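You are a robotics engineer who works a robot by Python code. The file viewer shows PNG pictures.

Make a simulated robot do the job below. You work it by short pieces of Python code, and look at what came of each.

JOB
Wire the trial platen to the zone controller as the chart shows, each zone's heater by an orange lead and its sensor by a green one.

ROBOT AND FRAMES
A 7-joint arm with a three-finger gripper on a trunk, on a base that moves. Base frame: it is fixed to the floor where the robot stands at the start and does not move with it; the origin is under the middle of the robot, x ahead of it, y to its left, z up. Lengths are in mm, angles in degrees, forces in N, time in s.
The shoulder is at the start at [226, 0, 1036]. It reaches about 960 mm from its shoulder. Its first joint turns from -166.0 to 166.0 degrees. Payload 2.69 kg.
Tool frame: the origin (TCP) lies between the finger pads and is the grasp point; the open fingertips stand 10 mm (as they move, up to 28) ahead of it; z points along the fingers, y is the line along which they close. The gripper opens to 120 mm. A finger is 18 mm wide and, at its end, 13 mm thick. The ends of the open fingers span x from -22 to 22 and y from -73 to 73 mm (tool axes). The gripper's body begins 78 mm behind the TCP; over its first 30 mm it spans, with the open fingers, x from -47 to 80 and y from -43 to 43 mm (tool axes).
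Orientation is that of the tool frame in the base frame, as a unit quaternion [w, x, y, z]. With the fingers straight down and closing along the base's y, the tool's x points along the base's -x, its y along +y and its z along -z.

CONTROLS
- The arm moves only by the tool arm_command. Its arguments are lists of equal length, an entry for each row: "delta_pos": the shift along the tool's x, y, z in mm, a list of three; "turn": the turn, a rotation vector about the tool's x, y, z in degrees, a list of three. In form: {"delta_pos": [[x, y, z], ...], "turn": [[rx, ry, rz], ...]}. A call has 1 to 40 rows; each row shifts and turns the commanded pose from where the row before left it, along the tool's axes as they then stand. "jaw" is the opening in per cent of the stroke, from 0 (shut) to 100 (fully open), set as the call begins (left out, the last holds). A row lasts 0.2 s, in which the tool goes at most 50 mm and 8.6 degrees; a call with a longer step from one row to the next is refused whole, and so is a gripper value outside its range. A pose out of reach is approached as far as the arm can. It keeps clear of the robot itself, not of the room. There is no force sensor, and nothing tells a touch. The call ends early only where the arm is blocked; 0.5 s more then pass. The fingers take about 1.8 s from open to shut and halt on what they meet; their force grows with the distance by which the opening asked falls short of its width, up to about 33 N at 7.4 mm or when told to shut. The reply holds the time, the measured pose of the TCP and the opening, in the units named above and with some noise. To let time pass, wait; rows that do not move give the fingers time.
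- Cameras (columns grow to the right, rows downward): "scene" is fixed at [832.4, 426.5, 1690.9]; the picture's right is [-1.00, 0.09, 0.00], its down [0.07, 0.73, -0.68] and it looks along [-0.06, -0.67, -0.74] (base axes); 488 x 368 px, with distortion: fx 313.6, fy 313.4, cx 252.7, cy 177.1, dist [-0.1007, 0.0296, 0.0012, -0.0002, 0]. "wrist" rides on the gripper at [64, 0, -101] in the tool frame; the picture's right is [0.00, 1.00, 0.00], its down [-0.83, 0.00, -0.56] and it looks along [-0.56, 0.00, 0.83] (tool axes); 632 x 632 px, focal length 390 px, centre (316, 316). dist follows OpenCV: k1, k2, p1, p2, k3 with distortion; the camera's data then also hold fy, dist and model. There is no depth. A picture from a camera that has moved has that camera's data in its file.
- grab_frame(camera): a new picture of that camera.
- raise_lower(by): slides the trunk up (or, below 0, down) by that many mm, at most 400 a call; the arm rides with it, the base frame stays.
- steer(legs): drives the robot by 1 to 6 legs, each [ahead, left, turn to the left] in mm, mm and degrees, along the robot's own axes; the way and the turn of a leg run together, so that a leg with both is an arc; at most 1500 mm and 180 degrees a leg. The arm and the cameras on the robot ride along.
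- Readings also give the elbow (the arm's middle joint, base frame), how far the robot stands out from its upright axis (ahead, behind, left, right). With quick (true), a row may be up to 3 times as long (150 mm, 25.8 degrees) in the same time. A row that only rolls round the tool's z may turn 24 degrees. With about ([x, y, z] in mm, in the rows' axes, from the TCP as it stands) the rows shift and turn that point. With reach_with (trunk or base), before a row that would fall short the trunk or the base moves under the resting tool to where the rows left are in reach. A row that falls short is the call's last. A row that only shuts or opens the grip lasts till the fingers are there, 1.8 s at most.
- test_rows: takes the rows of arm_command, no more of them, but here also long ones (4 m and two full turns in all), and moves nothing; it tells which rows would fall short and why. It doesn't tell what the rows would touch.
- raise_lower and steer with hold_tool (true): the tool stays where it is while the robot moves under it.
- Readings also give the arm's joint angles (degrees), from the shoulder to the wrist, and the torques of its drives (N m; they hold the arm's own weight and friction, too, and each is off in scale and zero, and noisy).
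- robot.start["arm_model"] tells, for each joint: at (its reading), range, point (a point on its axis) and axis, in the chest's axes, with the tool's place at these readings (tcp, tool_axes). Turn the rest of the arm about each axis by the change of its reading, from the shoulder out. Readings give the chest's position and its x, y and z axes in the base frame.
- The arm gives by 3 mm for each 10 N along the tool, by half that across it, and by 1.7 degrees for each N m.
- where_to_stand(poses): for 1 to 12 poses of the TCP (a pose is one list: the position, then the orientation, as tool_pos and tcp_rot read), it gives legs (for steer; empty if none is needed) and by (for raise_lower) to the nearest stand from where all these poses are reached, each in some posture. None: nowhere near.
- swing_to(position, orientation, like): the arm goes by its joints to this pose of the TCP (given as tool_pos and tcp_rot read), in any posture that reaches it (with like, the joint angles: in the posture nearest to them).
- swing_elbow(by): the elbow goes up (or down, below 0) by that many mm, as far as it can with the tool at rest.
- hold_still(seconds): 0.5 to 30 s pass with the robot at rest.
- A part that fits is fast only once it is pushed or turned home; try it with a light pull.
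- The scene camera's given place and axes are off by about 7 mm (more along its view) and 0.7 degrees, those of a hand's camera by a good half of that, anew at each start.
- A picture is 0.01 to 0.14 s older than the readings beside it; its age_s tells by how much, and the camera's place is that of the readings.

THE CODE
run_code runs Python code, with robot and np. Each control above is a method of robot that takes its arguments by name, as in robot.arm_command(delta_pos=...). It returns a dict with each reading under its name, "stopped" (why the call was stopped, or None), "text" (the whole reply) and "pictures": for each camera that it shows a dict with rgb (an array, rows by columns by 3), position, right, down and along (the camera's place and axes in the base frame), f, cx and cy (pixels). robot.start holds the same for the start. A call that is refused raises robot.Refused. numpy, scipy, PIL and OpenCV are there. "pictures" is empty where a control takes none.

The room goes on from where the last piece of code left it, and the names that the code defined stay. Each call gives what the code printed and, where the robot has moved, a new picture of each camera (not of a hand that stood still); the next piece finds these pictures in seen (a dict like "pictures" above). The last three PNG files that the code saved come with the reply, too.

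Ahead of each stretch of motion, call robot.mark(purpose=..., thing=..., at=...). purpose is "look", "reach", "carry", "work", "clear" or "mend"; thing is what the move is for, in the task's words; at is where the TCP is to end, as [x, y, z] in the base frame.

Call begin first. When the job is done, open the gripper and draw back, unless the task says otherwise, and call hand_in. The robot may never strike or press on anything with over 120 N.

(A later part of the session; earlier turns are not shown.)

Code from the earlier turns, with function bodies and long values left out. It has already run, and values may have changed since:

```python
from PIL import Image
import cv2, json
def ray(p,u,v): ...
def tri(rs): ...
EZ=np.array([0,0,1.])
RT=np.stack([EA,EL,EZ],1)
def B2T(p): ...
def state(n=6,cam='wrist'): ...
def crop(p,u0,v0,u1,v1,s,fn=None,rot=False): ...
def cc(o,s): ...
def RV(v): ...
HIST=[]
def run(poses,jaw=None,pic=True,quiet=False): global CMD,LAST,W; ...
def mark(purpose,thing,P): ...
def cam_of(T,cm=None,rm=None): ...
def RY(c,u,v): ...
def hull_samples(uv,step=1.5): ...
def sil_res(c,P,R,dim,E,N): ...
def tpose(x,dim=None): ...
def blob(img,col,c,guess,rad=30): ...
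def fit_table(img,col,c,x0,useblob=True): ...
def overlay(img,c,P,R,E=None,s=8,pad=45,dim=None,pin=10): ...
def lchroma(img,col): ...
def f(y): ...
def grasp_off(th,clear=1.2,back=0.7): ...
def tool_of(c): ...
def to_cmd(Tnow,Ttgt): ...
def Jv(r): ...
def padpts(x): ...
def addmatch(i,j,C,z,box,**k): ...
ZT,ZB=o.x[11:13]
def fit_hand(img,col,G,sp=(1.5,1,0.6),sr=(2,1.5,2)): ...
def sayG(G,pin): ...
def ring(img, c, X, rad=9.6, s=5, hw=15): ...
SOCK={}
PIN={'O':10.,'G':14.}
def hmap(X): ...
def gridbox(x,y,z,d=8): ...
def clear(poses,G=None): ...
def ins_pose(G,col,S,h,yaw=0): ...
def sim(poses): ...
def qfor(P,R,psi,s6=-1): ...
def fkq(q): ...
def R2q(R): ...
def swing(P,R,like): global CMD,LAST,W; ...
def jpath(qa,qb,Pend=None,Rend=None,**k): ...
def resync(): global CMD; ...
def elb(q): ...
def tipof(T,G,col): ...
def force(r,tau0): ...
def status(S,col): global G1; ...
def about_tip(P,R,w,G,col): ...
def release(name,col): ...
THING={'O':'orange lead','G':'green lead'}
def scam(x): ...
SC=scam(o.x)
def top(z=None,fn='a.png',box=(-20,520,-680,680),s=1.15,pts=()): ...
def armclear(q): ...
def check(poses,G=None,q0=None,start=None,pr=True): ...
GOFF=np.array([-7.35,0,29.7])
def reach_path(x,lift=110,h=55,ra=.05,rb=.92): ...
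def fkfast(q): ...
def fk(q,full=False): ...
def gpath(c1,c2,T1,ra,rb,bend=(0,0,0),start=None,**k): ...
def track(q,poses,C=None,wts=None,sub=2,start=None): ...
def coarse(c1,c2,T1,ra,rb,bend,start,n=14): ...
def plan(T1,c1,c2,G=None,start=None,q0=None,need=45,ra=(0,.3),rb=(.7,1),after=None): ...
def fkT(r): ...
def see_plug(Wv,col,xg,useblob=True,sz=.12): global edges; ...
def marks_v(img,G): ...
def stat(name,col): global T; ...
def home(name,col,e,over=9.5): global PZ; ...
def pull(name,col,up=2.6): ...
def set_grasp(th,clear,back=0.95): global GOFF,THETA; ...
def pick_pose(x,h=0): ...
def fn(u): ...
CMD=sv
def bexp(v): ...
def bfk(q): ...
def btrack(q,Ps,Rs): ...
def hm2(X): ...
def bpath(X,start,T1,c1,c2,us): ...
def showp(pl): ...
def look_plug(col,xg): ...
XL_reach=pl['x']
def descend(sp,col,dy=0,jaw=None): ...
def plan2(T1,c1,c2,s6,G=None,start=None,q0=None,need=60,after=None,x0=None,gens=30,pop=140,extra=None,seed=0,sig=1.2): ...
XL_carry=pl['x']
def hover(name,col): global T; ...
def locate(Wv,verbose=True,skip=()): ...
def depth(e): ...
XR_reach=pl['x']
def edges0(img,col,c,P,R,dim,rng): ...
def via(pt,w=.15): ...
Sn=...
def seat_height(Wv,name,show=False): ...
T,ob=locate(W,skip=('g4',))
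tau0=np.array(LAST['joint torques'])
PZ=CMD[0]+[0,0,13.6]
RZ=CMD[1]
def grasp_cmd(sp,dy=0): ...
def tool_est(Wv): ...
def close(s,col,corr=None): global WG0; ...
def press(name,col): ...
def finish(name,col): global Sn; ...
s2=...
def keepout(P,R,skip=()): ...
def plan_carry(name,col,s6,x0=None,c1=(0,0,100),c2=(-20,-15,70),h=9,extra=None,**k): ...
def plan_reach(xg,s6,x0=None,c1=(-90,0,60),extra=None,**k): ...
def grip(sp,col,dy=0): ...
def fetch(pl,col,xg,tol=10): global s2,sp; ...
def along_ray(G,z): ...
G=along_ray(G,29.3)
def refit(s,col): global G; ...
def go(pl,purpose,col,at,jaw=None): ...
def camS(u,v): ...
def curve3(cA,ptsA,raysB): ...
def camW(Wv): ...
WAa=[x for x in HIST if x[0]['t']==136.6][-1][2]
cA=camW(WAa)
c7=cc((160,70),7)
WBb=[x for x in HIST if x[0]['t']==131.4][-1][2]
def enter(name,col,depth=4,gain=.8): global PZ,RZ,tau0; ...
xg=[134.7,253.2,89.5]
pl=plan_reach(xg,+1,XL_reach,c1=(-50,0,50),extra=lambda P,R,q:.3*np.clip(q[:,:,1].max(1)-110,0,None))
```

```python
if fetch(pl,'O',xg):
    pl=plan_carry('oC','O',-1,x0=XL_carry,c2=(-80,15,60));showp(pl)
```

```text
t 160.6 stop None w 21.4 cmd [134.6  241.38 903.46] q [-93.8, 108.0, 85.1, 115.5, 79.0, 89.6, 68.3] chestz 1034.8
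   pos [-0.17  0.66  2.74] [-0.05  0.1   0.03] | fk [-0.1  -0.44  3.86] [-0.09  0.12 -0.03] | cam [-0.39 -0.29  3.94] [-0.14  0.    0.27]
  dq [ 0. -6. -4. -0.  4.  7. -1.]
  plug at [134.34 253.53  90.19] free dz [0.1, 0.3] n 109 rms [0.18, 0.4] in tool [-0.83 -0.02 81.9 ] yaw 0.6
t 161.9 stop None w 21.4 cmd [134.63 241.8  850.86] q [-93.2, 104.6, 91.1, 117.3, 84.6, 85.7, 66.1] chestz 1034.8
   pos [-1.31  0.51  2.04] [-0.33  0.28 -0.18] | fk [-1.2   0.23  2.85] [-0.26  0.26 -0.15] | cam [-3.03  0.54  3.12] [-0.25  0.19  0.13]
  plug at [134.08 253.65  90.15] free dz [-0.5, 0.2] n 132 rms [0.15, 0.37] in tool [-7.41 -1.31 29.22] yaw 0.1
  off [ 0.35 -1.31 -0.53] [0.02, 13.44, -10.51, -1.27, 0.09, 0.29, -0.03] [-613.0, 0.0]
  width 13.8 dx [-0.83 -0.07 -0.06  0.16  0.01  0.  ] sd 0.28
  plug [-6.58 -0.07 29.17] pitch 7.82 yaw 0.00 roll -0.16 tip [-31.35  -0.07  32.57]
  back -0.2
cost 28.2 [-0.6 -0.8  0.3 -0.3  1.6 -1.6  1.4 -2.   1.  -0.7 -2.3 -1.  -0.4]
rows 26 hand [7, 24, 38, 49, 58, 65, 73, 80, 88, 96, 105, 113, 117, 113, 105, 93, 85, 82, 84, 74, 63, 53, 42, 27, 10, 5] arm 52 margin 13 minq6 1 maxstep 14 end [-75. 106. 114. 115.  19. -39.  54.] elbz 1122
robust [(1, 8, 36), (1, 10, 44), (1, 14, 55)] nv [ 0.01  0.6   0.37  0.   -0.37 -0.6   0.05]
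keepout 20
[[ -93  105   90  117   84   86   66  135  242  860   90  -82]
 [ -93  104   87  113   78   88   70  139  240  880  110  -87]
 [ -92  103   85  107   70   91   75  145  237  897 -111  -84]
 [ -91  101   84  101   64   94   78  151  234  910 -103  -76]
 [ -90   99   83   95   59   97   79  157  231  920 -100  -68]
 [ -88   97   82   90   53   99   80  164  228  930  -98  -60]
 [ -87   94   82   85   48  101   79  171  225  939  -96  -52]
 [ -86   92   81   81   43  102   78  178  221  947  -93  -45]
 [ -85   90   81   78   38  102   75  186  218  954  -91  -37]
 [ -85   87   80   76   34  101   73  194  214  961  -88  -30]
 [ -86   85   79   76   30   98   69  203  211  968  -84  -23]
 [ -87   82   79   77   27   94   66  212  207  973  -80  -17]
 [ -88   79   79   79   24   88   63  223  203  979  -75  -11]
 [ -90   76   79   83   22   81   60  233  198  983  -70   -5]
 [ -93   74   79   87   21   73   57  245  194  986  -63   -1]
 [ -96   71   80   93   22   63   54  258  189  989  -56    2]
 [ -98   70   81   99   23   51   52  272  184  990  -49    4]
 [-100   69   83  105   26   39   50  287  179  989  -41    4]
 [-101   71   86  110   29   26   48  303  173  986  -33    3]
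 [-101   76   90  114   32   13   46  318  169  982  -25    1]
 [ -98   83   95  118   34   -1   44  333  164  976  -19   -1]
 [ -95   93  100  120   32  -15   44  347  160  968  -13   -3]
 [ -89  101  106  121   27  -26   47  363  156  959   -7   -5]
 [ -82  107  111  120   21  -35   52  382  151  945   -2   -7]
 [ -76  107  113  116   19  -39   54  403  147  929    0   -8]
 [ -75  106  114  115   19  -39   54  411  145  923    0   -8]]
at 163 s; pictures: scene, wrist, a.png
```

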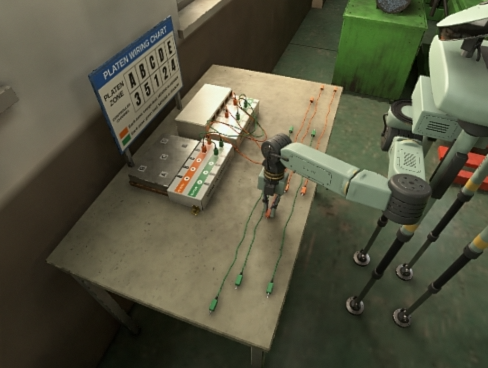

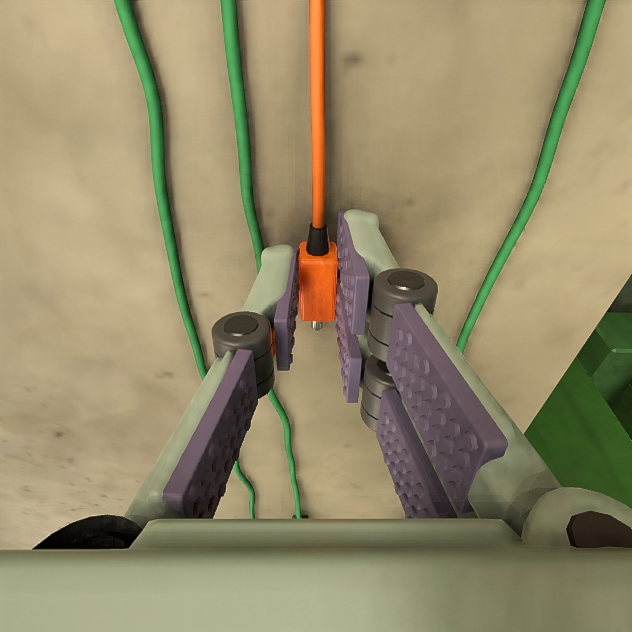

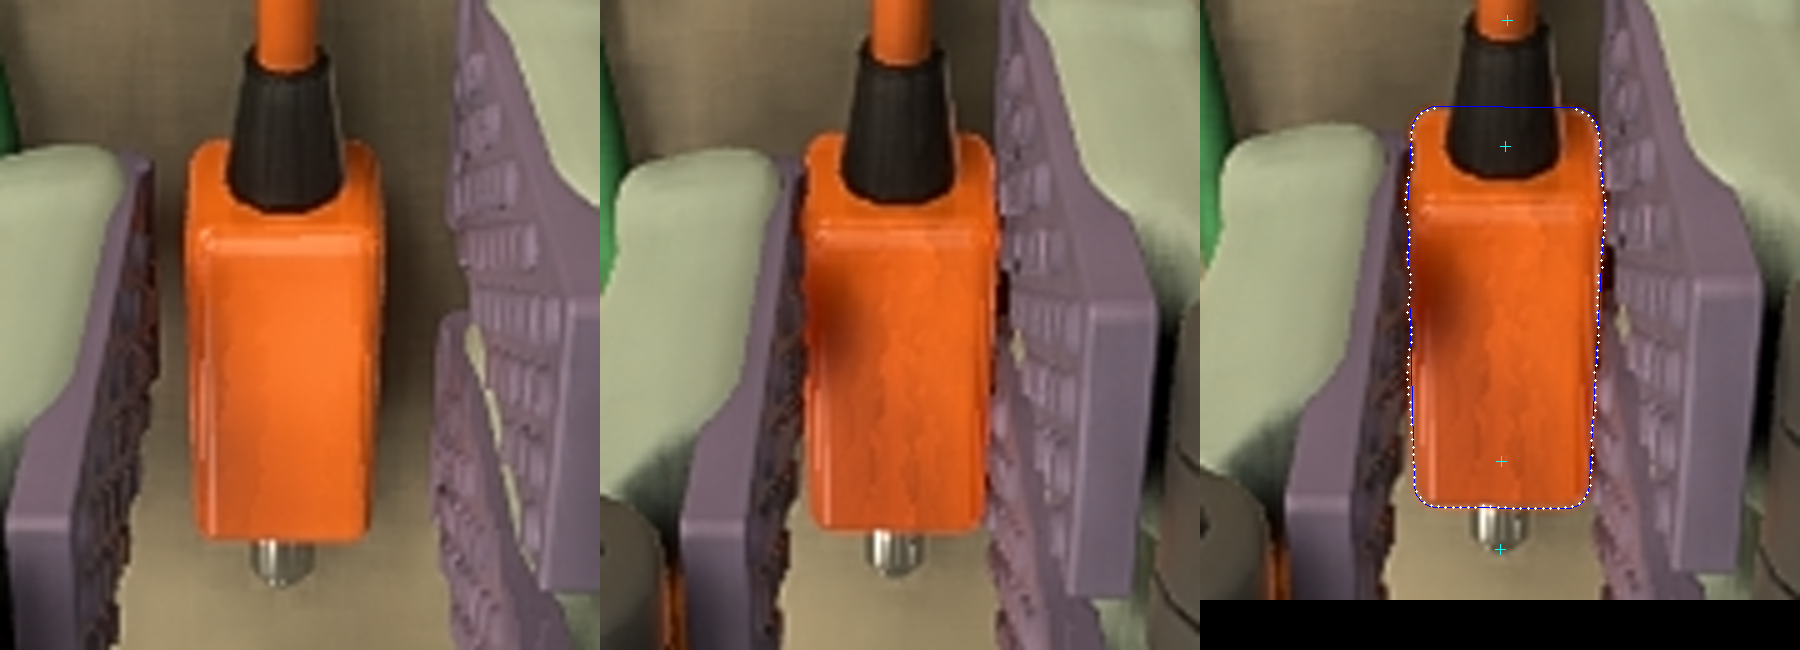

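```python
def regrip(col,ds):
    P=CMD[0]-CMD[1]@G[1][:,0]*ds;mark('mend',THING[col],P)
    run([tuple(CMD)],jaw=15.5,pic=False,quiet=True);run([(P,CMD[1])],quiet=True)
    s=see_plug(W,col,s2['x'],False,.2);close(s,col)
regrip('O',1.5)
def grip(sp,col,dy=0):
    s=descend(sp,col,dy);off=s['G'][0]-GOFF;ds=off@s['G'][1][:,0]+.6*np.clip(off[1],-1.5,1.2)
    if np.linalg.norm(off)>4 or s['rms']>.6: print('LOOK FIRST');return s,False
    need=ds<-.55 or ds>1.2 or off[2]>1.7 or abs(off[1])>2.2
    close(s,col,[off[0]*1.1,off[1]*.9,max(off[2]-.4,-.8)] if need else None)
    return s,13<LAST['gripper_width']<14.9
```

```text
plug at [133.74 251.77  90.27] free dz [-1.1, -0.2] n 133 rms [0.21, 0.32] in tool [-7.25 -0.   29.09] yaw 0.2
  width 13.9 dx [ 0.9  -0.08  0.53  0.73  0.   -0.02] sd 0.22
  plug [-8.22 -0.08 28.69] pitch 8.03 yaw -0.02 roll -0.73 tip [-32.97  -0.09  32.18]
  back 1.4
at 165 s; pictures: scene, wrist, a.png
```

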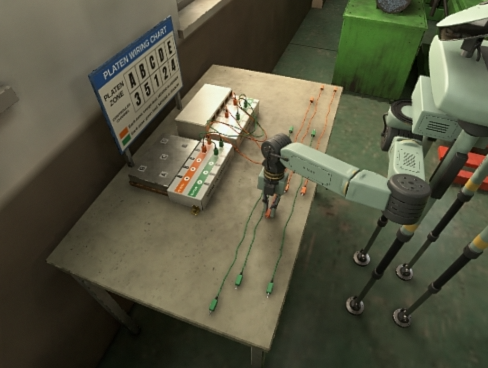

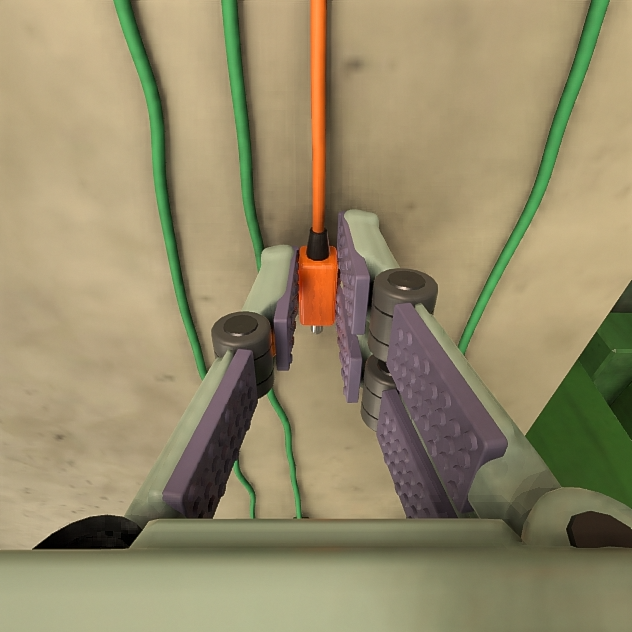

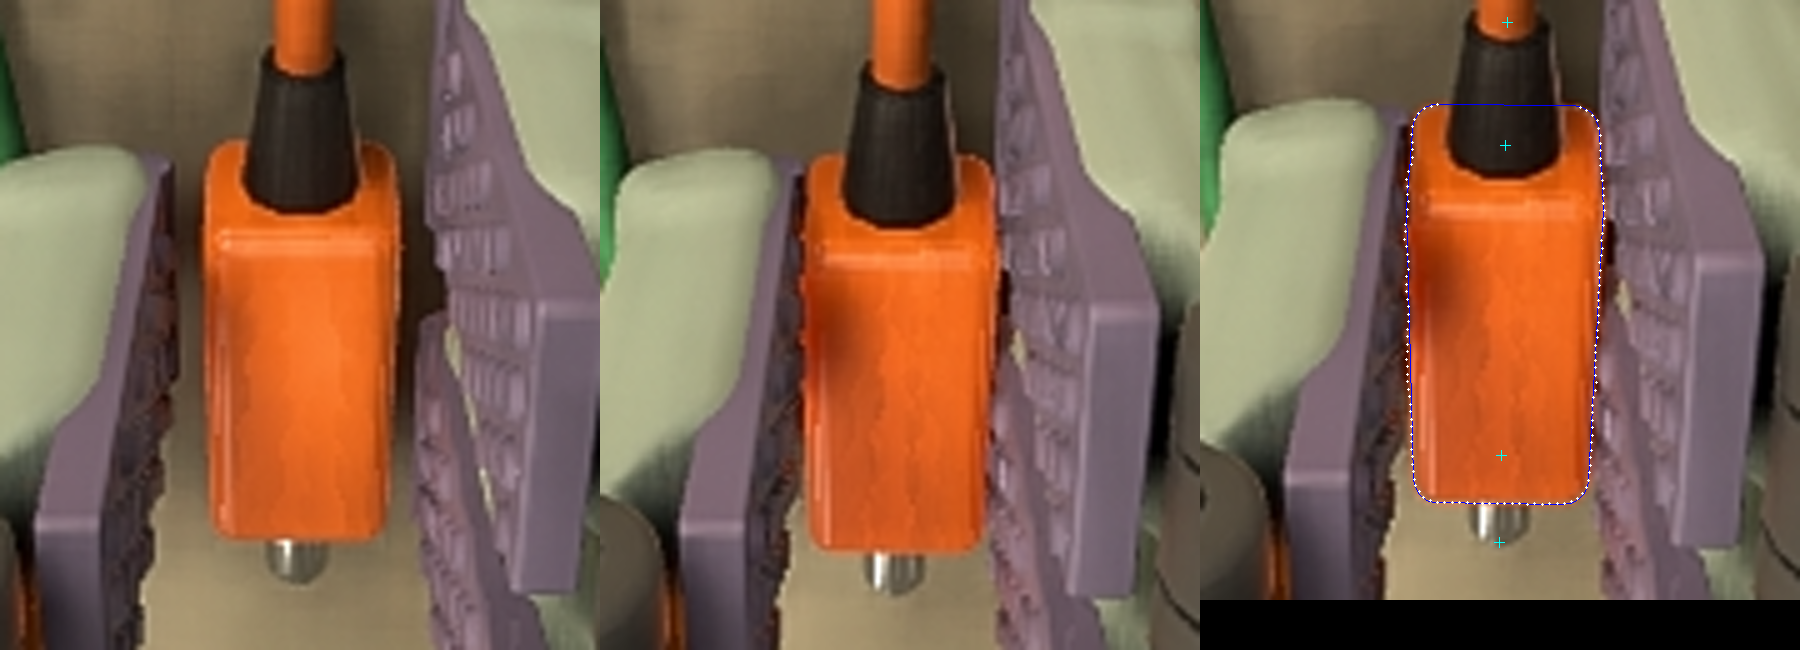

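```python
def grip(sp,col,dy=0):
    s=descend(sp,col,dy);off=s['G'][0]-GOFF;ds=off@s['G'][1][:,0]
    if np.linalg.norm(off)>4 or s['rms']>.6: print('LOOK FIRST');return s,False
    need=ds<-.45 or ds>.85 or off[2]>1.7 or abs(off[1])>2.2
    close(s,col,[off[0],off[1]*.8,max(off[2]-.4,-.8)] if need else None)
    back=(G[0]+15*G[1][:,0]-[-22,0,28.3])@G[1][:,0]
    return s,13<LAST['gripper_width']<14.9 and .5<back<3
pl=plan_carry('oC','O',-1,x0=pl['x'],c2=(-80,15,60));XL_near=pl['x']
if go(pl,'carry','O',pl['T'][0]): e=hover('oC','O')
```

```text
cost 28.2 [-0.6 -0.9  0.3 -0.4  1.7 -1.6  1.5 -2.2  1.1 -0.6 -2.2 -1.1 -0.4]
rows 26 hand [7, 24, 37, 47, 57, 64, 71, 79, 86, 95, 103, 111, 117, 113, 106, 95, 85, 81, 83, 76, 63, 54, 42, 27, 10, 5] arm 51 margin 13 minq6 1 maxstep 14 end [-75. 106. 113. 115.  18. -38.  55.] elbz 1122
robust [(1, 8, 35), (1, 10, 43), (1, 14, 57)] nv [ 0.01  0.6   0.37  0.   -0.37 -0.6   0.05]
keepout 20
t 170.3 stop None w 13.9 cmd [411.53 145.13 925.13] q [-75.5, 106.5, 113.3, 115.1, 18.0, -38.3, 54.8] chestz 1034.3
   pos [0.44 0.08 0.37] [ 0.22 -0.03  0.35] | fk [-0.2   0.45  4.18] [ 0.16 -0.06  0.06] | cam [-1.02  1.49  2.99] [-0.05 -0.01  0.03]
  dq [-0.  1. -0.  0. -0.  0. -0.]
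  locate [-0.23 -0.43 -0.23 -0.02  0.   -0.04] [('oA', 90), ('oB', 51), ('oC', 83), ('gA', 90), ('gC', 90)] maxres 0.1
  tip-socket [-0.97  0.04  9.74] axis [ 0.  0. -1.] slip px [-0.51 -0.9 ]
at 170 s; pictures: scene, wrist, a.png
```

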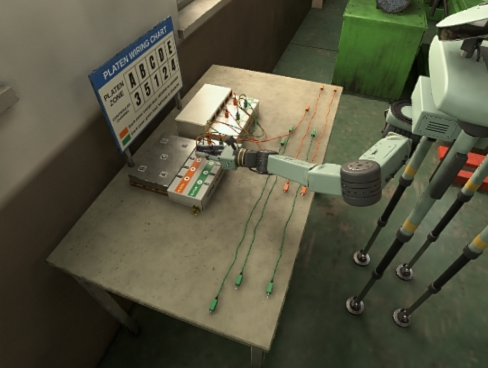

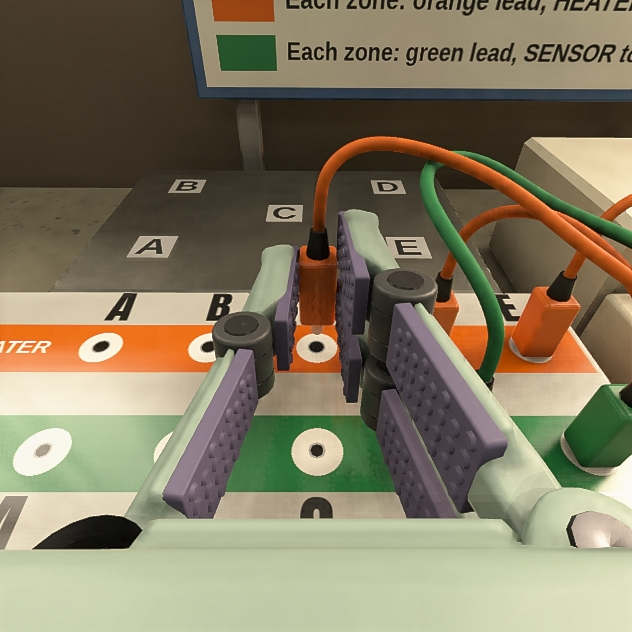

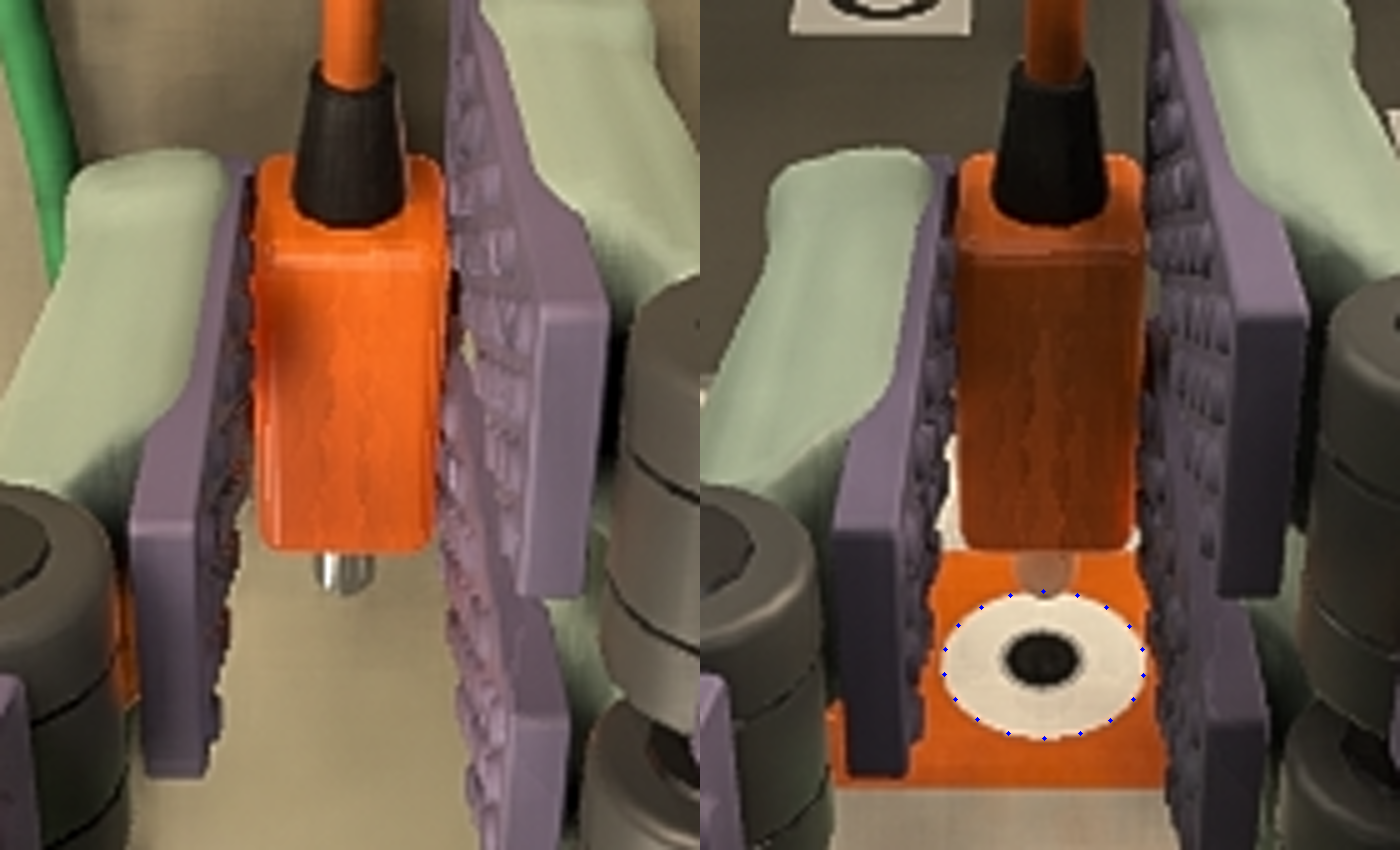

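```python
finish('oC','O')
```

```text
tip-socket [ 0.18  0.15 -1.78] rings 5 F [ 2.47 -0.4   2.61] slip px [-0.65 -0.17] axis [ 0.01  0.   -1.  ]
  tip-socket [ 0.09  0.13 -9.79] rings 5 F [-0.71 -0.36 14.9 ] slip px [-0.45 -0.72] axis [-0. -0. -1.]
  depth -9.71
  tip-socket [ 0.02  0.1  -9.74] rings 5 F [ 1.39  0.52 -5.15] slip px [-0.51 -0.58] axis [-0.01 -0.   -1.  ]
HOLDS depth -9.72
t 175.2 stop None w 21.1 cmd [357.33 145.16 936.4 ] q [-83.6, 109.1, 111.6, 124.7, 18.5, -39.7, 55.1] chestz 1033.7
   pos [-0.77  2.05  3.5 ] [ 0.17  0.08 -0.23] | fk [0.04 2.45 4.81] [0.23 0.12 0.05] | cam [-1.37  2.26  3.86] [-0.19  0.12  0.07]
gap [0.34 0.32]
at 175 s; pictures: scene, wrist, a.png, c.png, b.png
```

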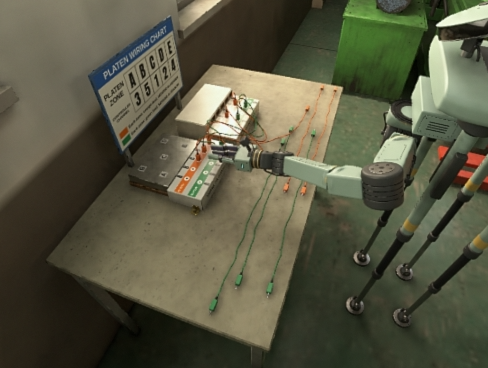

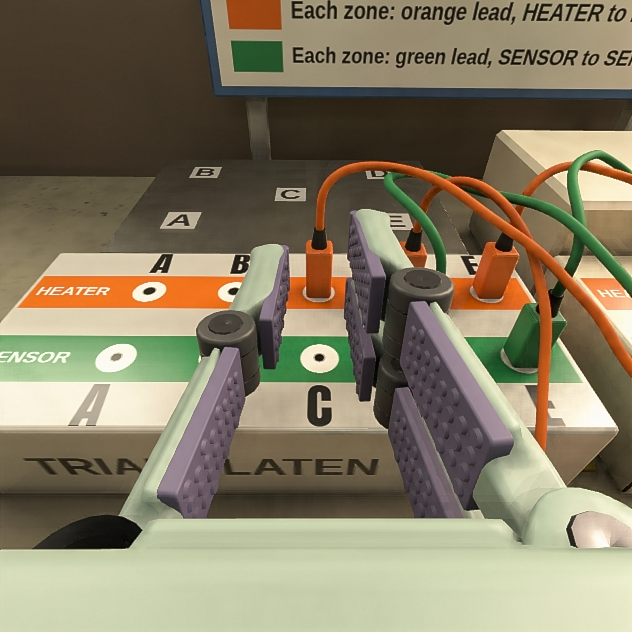

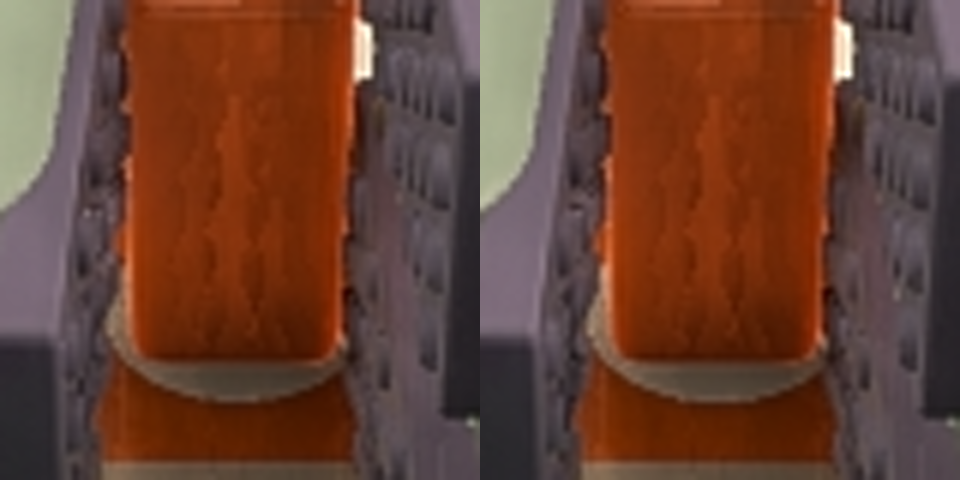

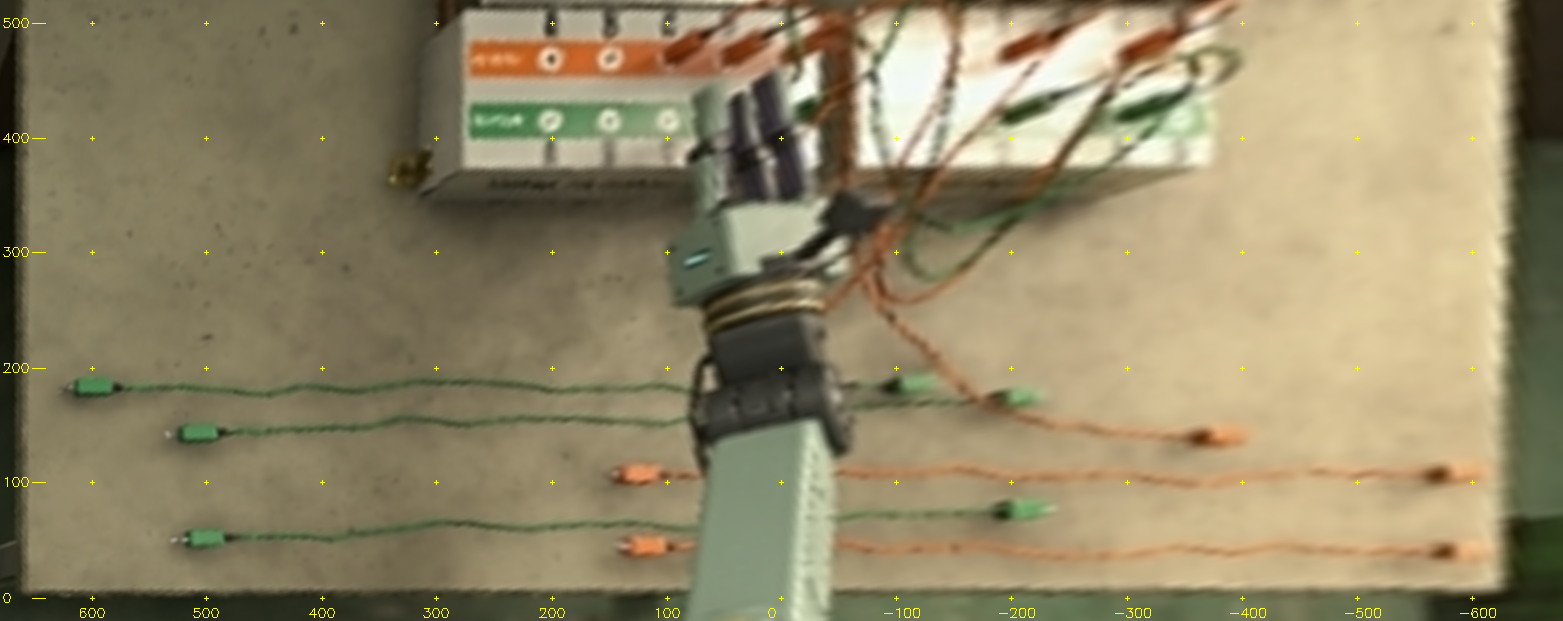

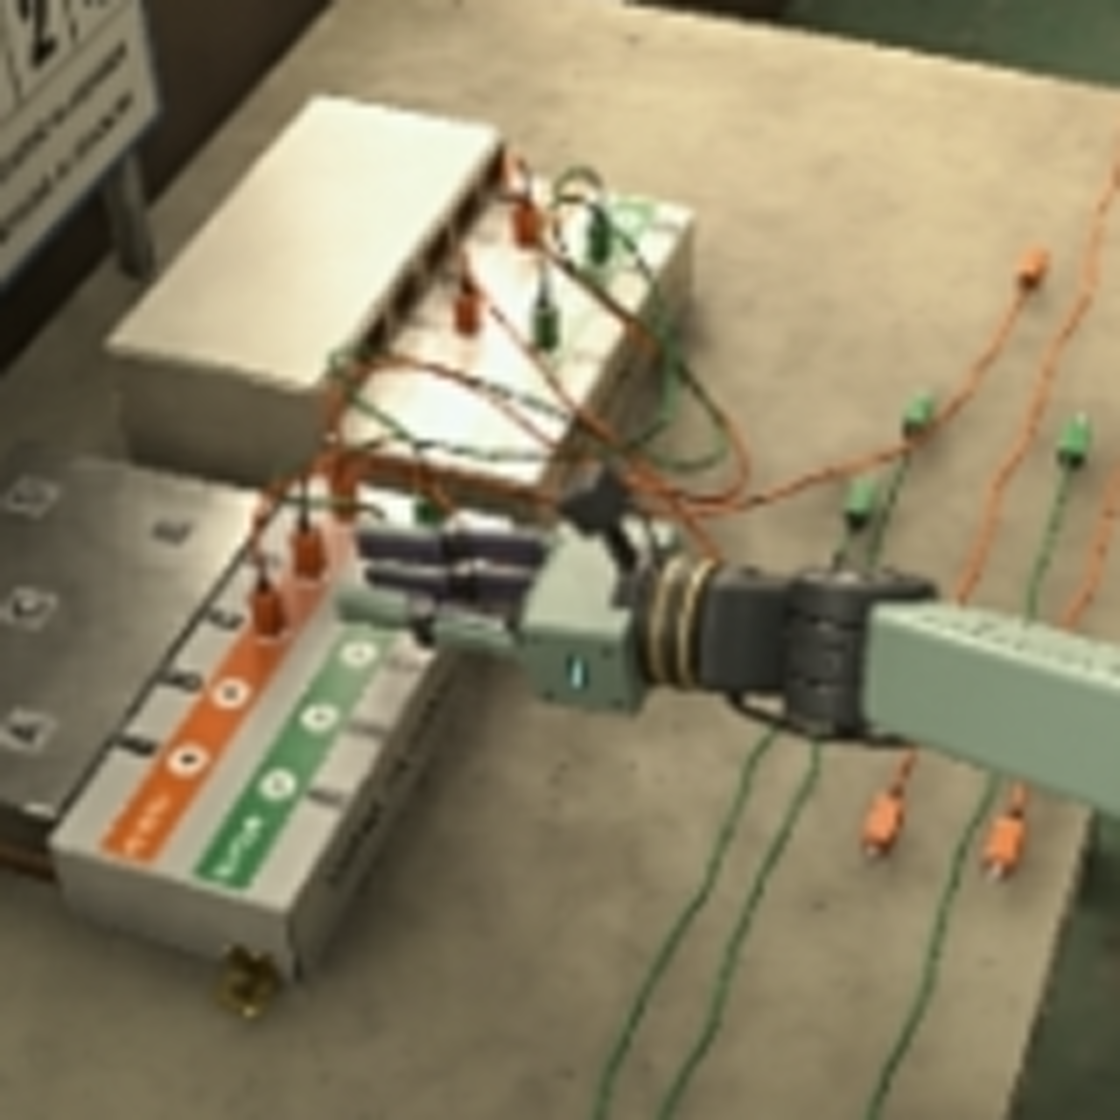

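```python
import inspect
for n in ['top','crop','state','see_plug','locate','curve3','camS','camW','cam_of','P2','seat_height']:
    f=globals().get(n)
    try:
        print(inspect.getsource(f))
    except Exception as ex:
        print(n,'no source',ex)
Sn=top(fn='c.png');crop(Sn,160,70,320,230,7,'b.png')
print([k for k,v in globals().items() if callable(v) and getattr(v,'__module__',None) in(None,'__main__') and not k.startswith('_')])
```

```text
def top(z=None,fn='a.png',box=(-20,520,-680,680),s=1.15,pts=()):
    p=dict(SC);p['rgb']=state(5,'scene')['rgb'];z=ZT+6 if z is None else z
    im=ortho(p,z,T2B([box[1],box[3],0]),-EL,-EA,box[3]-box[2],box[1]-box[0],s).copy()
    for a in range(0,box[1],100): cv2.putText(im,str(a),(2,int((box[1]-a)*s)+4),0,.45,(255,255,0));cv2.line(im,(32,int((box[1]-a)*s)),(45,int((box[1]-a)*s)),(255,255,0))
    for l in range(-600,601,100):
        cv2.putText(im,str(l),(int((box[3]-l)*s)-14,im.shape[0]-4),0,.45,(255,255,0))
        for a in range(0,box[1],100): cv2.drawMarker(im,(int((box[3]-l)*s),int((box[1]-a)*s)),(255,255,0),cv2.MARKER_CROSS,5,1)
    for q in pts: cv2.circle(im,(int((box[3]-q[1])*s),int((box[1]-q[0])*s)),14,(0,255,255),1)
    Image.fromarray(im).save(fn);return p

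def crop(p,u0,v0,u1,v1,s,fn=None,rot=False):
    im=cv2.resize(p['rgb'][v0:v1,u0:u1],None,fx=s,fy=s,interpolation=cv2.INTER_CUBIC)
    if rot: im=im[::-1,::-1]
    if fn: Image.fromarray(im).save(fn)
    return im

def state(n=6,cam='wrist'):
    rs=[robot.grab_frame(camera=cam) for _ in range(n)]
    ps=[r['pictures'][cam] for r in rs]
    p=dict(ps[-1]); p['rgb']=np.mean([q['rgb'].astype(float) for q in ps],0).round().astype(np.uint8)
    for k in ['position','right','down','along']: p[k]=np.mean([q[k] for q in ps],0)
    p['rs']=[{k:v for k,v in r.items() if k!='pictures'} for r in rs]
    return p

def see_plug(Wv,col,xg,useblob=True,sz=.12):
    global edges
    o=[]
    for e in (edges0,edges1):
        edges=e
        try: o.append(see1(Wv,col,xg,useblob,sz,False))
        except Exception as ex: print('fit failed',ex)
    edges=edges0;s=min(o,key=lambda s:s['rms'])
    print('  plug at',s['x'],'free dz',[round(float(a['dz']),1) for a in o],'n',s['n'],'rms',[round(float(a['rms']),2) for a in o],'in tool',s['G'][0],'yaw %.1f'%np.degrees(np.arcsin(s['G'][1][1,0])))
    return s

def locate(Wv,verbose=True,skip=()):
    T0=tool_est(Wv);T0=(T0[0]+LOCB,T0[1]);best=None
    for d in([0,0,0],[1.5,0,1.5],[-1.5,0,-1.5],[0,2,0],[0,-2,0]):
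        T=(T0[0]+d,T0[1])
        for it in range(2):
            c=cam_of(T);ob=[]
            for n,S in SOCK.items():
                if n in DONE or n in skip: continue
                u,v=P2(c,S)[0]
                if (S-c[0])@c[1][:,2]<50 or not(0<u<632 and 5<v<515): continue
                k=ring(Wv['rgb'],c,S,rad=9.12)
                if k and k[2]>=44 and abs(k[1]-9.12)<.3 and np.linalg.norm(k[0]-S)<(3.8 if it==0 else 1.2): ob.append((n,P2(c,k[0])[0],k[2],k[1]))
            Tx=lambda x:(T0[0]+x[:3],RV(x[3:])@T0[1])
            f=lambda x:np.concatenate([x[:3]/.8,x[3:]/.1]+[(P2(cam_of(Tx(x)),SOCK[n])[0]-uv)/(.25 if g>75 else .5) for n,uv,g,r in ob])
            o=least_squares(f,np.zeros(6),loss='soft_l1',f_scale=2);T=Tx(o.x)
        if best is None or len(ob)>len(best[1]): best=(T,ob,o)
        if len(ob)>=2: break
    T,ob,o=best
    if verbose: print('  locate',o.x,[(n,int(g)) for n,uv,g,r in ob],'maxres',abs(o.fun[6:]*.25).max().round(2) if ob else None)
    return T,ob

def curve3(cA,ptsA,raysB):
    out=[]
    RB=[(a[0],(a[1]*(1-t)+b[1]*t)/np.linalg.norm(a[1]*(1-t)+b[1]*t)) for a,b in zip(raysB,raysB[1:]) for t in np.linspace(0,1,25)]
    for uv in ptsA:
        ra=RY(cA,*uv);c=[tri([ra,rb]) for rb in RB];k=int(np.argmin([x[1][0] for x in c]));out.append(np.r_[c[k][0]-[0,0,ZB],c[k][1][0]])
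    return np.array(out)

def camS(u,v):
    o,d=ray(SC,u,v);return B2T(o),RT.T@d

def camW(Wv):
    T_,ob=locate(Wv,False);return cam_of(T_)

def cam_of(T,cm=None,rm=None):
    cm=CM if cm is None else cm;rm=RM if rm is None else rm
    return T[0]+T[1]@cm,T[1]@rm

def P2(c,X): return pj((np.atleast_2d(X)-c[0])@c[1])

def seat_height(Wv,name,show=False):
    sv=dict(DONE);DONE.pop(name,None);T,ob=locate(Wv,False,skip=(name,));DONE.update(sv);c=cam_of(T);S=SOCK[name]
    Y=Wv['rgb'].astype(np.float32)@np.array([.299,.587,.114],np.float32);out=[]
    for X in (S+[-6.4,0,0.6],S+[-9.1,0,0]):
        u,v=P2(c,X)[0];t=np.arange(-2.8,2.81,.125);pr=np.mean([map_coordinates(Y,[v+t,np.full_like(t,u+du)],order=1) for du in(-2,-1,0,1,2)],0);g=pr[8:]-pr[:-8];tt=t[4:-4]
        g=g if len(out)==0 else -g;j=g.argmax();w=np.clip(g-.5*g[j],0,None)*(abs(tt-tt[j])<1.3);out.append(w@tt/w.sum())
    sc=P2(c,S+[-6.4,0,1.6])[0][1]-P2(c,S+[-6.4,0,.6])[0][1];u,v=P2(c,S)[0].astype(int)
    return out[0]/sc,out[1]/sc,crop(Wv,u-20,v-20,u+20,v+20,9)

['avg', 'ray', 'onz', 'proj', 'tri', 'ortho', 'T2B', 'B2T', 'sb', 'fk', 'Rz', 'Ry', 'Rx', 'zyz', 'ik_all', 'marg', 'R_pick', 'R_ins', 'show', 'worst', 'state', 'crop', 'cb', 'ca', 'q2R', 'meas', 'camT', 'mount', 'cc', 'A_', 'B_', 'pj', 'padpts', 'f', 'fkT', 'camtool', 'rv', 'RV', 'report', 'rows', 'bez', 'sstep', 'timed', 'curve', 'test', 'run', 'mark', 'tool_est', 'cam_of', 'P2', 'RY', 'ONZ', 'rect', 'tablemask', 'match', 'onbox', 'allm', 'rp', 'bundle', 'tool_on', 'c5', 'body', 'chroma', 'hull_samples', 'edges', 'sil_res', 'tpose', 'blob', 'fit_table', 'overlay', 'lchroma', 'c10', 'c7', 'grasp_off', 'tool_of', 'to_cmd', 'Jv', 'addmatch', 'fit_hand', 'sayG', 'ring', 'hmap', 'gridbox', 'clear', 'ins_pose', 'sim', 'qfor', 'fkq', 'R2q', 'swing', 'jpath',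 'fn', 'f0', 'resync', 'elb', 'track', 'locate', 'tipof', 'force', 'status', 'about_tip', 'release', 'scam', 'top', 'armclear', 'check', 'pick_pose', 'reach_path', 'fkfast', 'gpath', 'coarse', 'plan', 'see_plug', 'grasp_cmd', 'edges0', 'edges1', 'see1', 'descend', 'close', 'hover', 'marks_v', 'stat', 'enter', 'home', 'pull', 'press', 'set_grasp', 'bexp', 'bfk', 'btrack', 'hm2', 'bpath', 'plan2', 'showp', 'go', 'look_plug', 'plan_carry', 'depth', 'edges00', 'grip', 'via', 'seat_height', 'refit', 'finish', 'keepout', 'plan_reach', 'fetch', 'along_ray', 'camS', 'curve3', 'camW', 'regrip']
at 175 s; pictures: c.png, b.png
```

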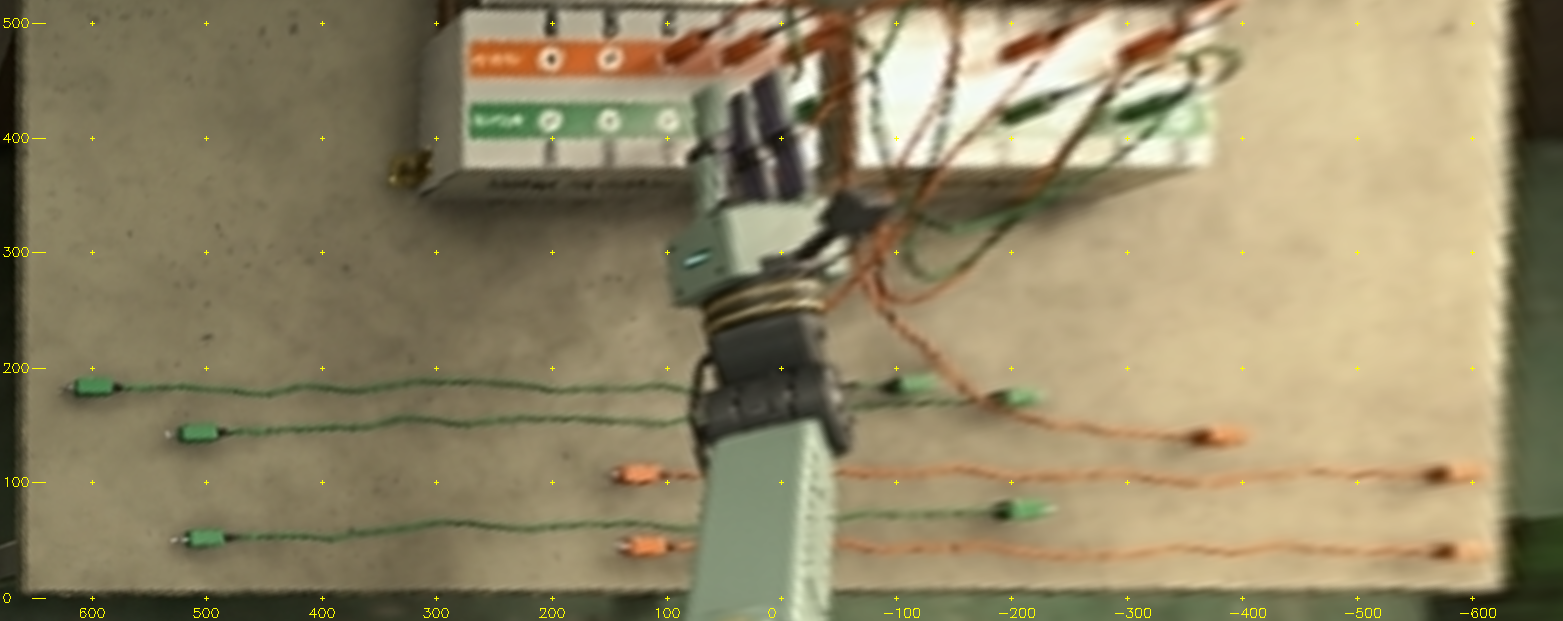

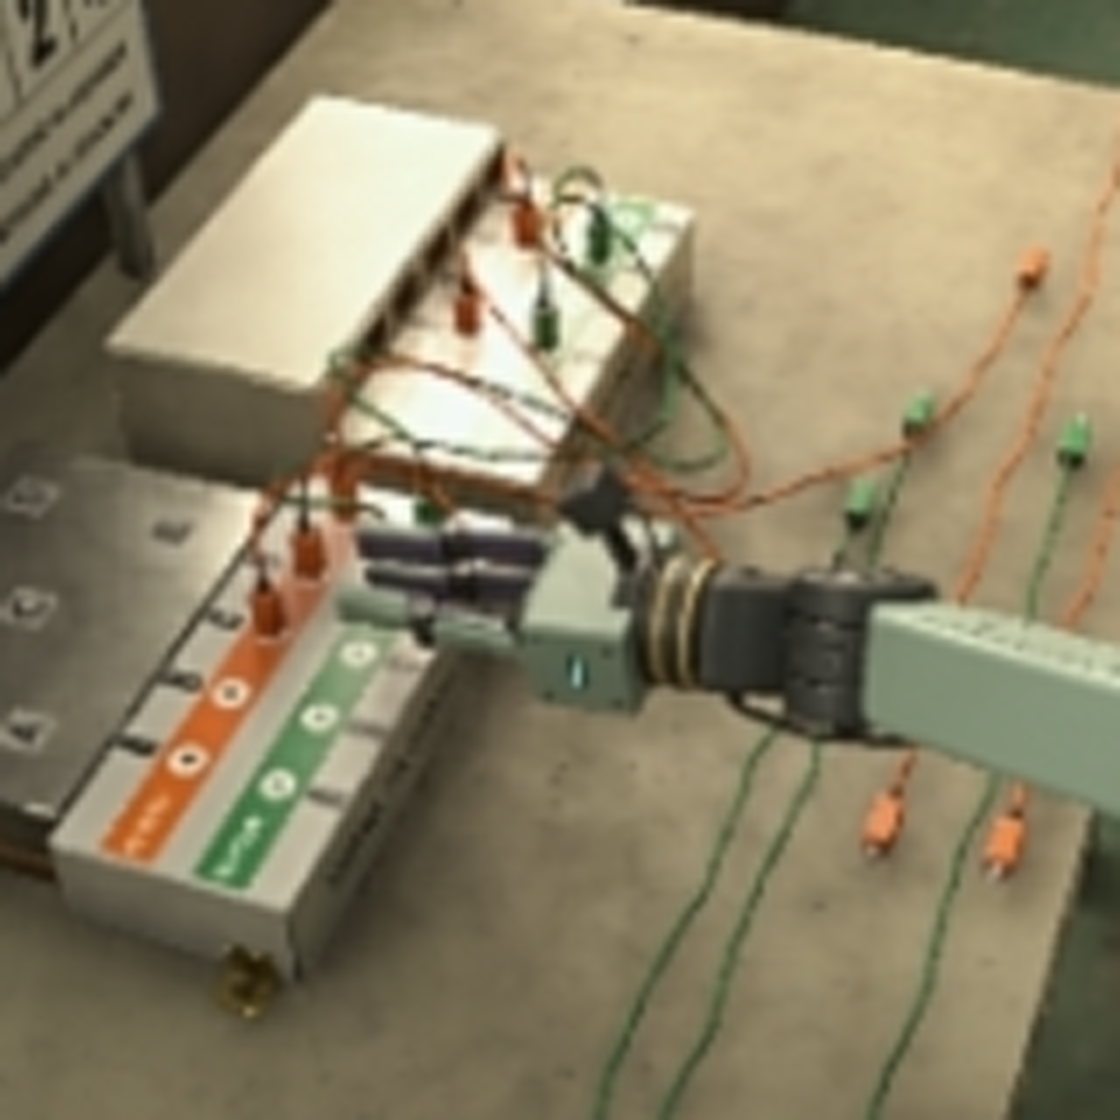

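```python
Image.fromarray(cv2.resize(state(3)['rgb'],None,fx=1.6,fy=1.6,interpolation=cv2.INTER_CUBIC)).save('a.png')
set_grasp(12,2.3,1.5);xg=np.array([140,-382,-92.])
pl=plan_reach(xg,-1,XR_reach,extra=lambda P,R,q:.2*np.clip(P[:,10:30,0].max(1)-315,0,None));showp(pl);print(pl['ok'])
```

```text
grasp 12 [-7.87  0.   29.84]
cost 23.5 [-1.3 -0.8  2.  -0.1 -0.8 -1.5  1.2 -0.4 -0.3  0.9  0.3  0.1 -0.1]
rows 19 hand [36, 43, 46, 60, 88, 101, 98, 96, 94, 92, 91, 90, 90, 89, 89, 84, 74, 61, 52] arm 74 margin 9 minq6 41 maxstep 11 end [-16.  92.  77. 109. -96. -89.  -2.] elbz 1058
robust [(1, 2, 74), (1, 7, 74), (1, 4, 74)] nv [ 0.19  0.46  0.32  0.    0.3  -0.16 -0.73]
[[ -84  109  112  126   18  -41   55  350  144  941    0   -8]
 [ -83  112  110  131   11  -48   55  336  131  949    4   -9]
 [ -80  114  108  135   -1  -57   55  326  110  953    9  -11]
 [ -75  115  106  137  -11  -66   53  318   88  955   14  -14]
 [ -71  115  102  138  -22  -74   51  311   63  956   18  -18]
 [ -65  114   98  138  -32  -81   48  304   36  956   21  -22]
 [ -60  113   94  136  -42  -87   45  296    6  956   24  -28]
 [ -55  112   90  134  -52  -92   41  287  -27  955   26  -34]
 [ -49  111   87  131  -61  -95   38  277  -62  954   27  -40]
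 [ -44  109   84  127  -69  -98   35  265 -100  952   27  -47]
 [ -39  107   82  123  -76 -100   32  253 -137  950   27  -55]
 [ -34  106   80  118  -82 -101   28  239 -175  948   27  -62]
 [ -29  104   79  114  -87 -102   24  224 -211  945   25  -69]
 [ -25  102   78  111  -92 -101   20  208 -247  942   20  -76]
 [ -22  100   77  109  -95 -100   15  192 -281  939    4  -82]
 [ -19   97   76  107  -97  -97    9  174 -314  934  -47  -84]
 [ -17   94   75  108  -98  -93    2  155 -346  925  -86  -80]
 [ -16   93   76  108  -97  -90   -1  142 -366  911  -92  -78]
 [ -16   92   77  109  -96  -89   -2  140 -368  903  -92  -78]]
True
at 175 s; pictures: a.png
```

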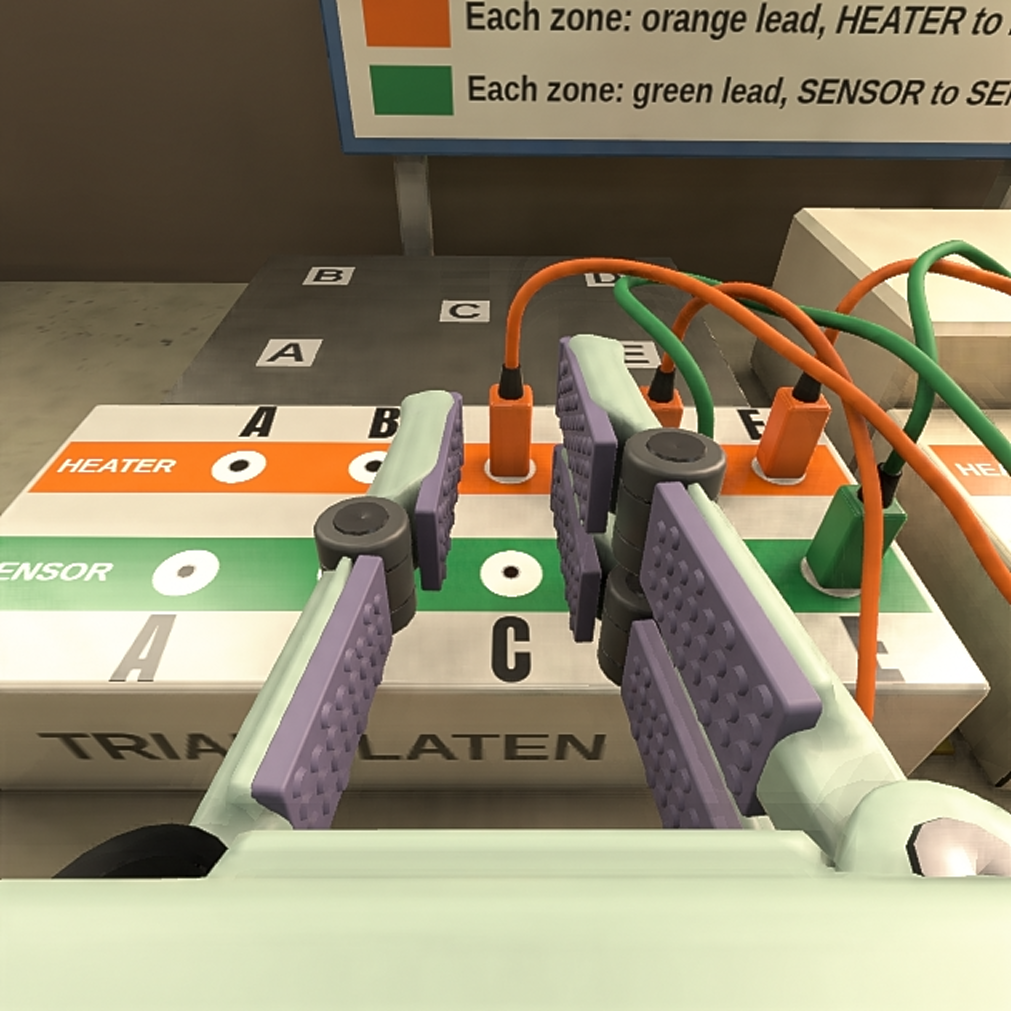

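```python
ok=fetch(pl,'O',xg);print(ok)
```

```text
t 179.4 stop None w 21.1 cmd [ 140.49 -368.11  902.63] q [-16.3, 94.3, 78.0, 108.8, -97.7, -87.9, -1.7] chestz 1035.2
   pos [-1.39  1.15  3.77] [ 0.09 -0.06 -0.04] | fk [-1.29  0.1   4.96] [-0.01  0.02  0.  ] | cam [-1.49  0.64  5.14] [0.03 0.01 0.23]
  dq [-0.  2.  1.  0. -2.  2.  0.]
  plug at [ 138.81 -379.83  -93.08] free dz [2.1, 2.4] n 98 rms [0.36, 0.36] in tool [ 4.86  0.18 82.06] yaw -1.1
t 180.6 stop None w 21.1 cmd [ 140.99 -366.63  848.93] q [-17.0, 89.6, 83.3, 110.4, -91.8, -84.4, -0.6] chestz 1038.5
   pos [-1.1  -0.62  2.67] [-0.08 -0.04  0.15] | fk [-0.46 -0.89  0.58] [ 0.01 -0.04  0.18] | cam [-0.53  0.81  3.51] [0.08 0.06 0.42]
  plug at [ 138.86 -379.19  -92.85] free dz [-0.9, -0.5] n 128 rms [0.27, 0.42] in tool [-6.42 -0.76 28.96] yaw 0.0
  off [ 1.45 -0.76 -0.88] [0.3, 14.41, -9.71, 0.56, -0.41, 0.34, -0.1] [-613.0, 0.0]
  plug at [ 138.69 -379.39  -93.09] free dz [-0.9, -0.0] n 123 rms [0.27, 0.49] in tool [-7.72  0.52 29.39] yaw -0.1
  width 14.3 dx [ 1.12 -0.05 -0.01  0.03  0.    0.02] sd 0.23
  plug [-8.82 -0.05 29.63] pitch 11.98 yaw 0.02 roll -0.03 tip [-33.27  -0.04  34.82]
  back 2.4
True
at 182 s; pictures: scene, wrist, a.png
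```

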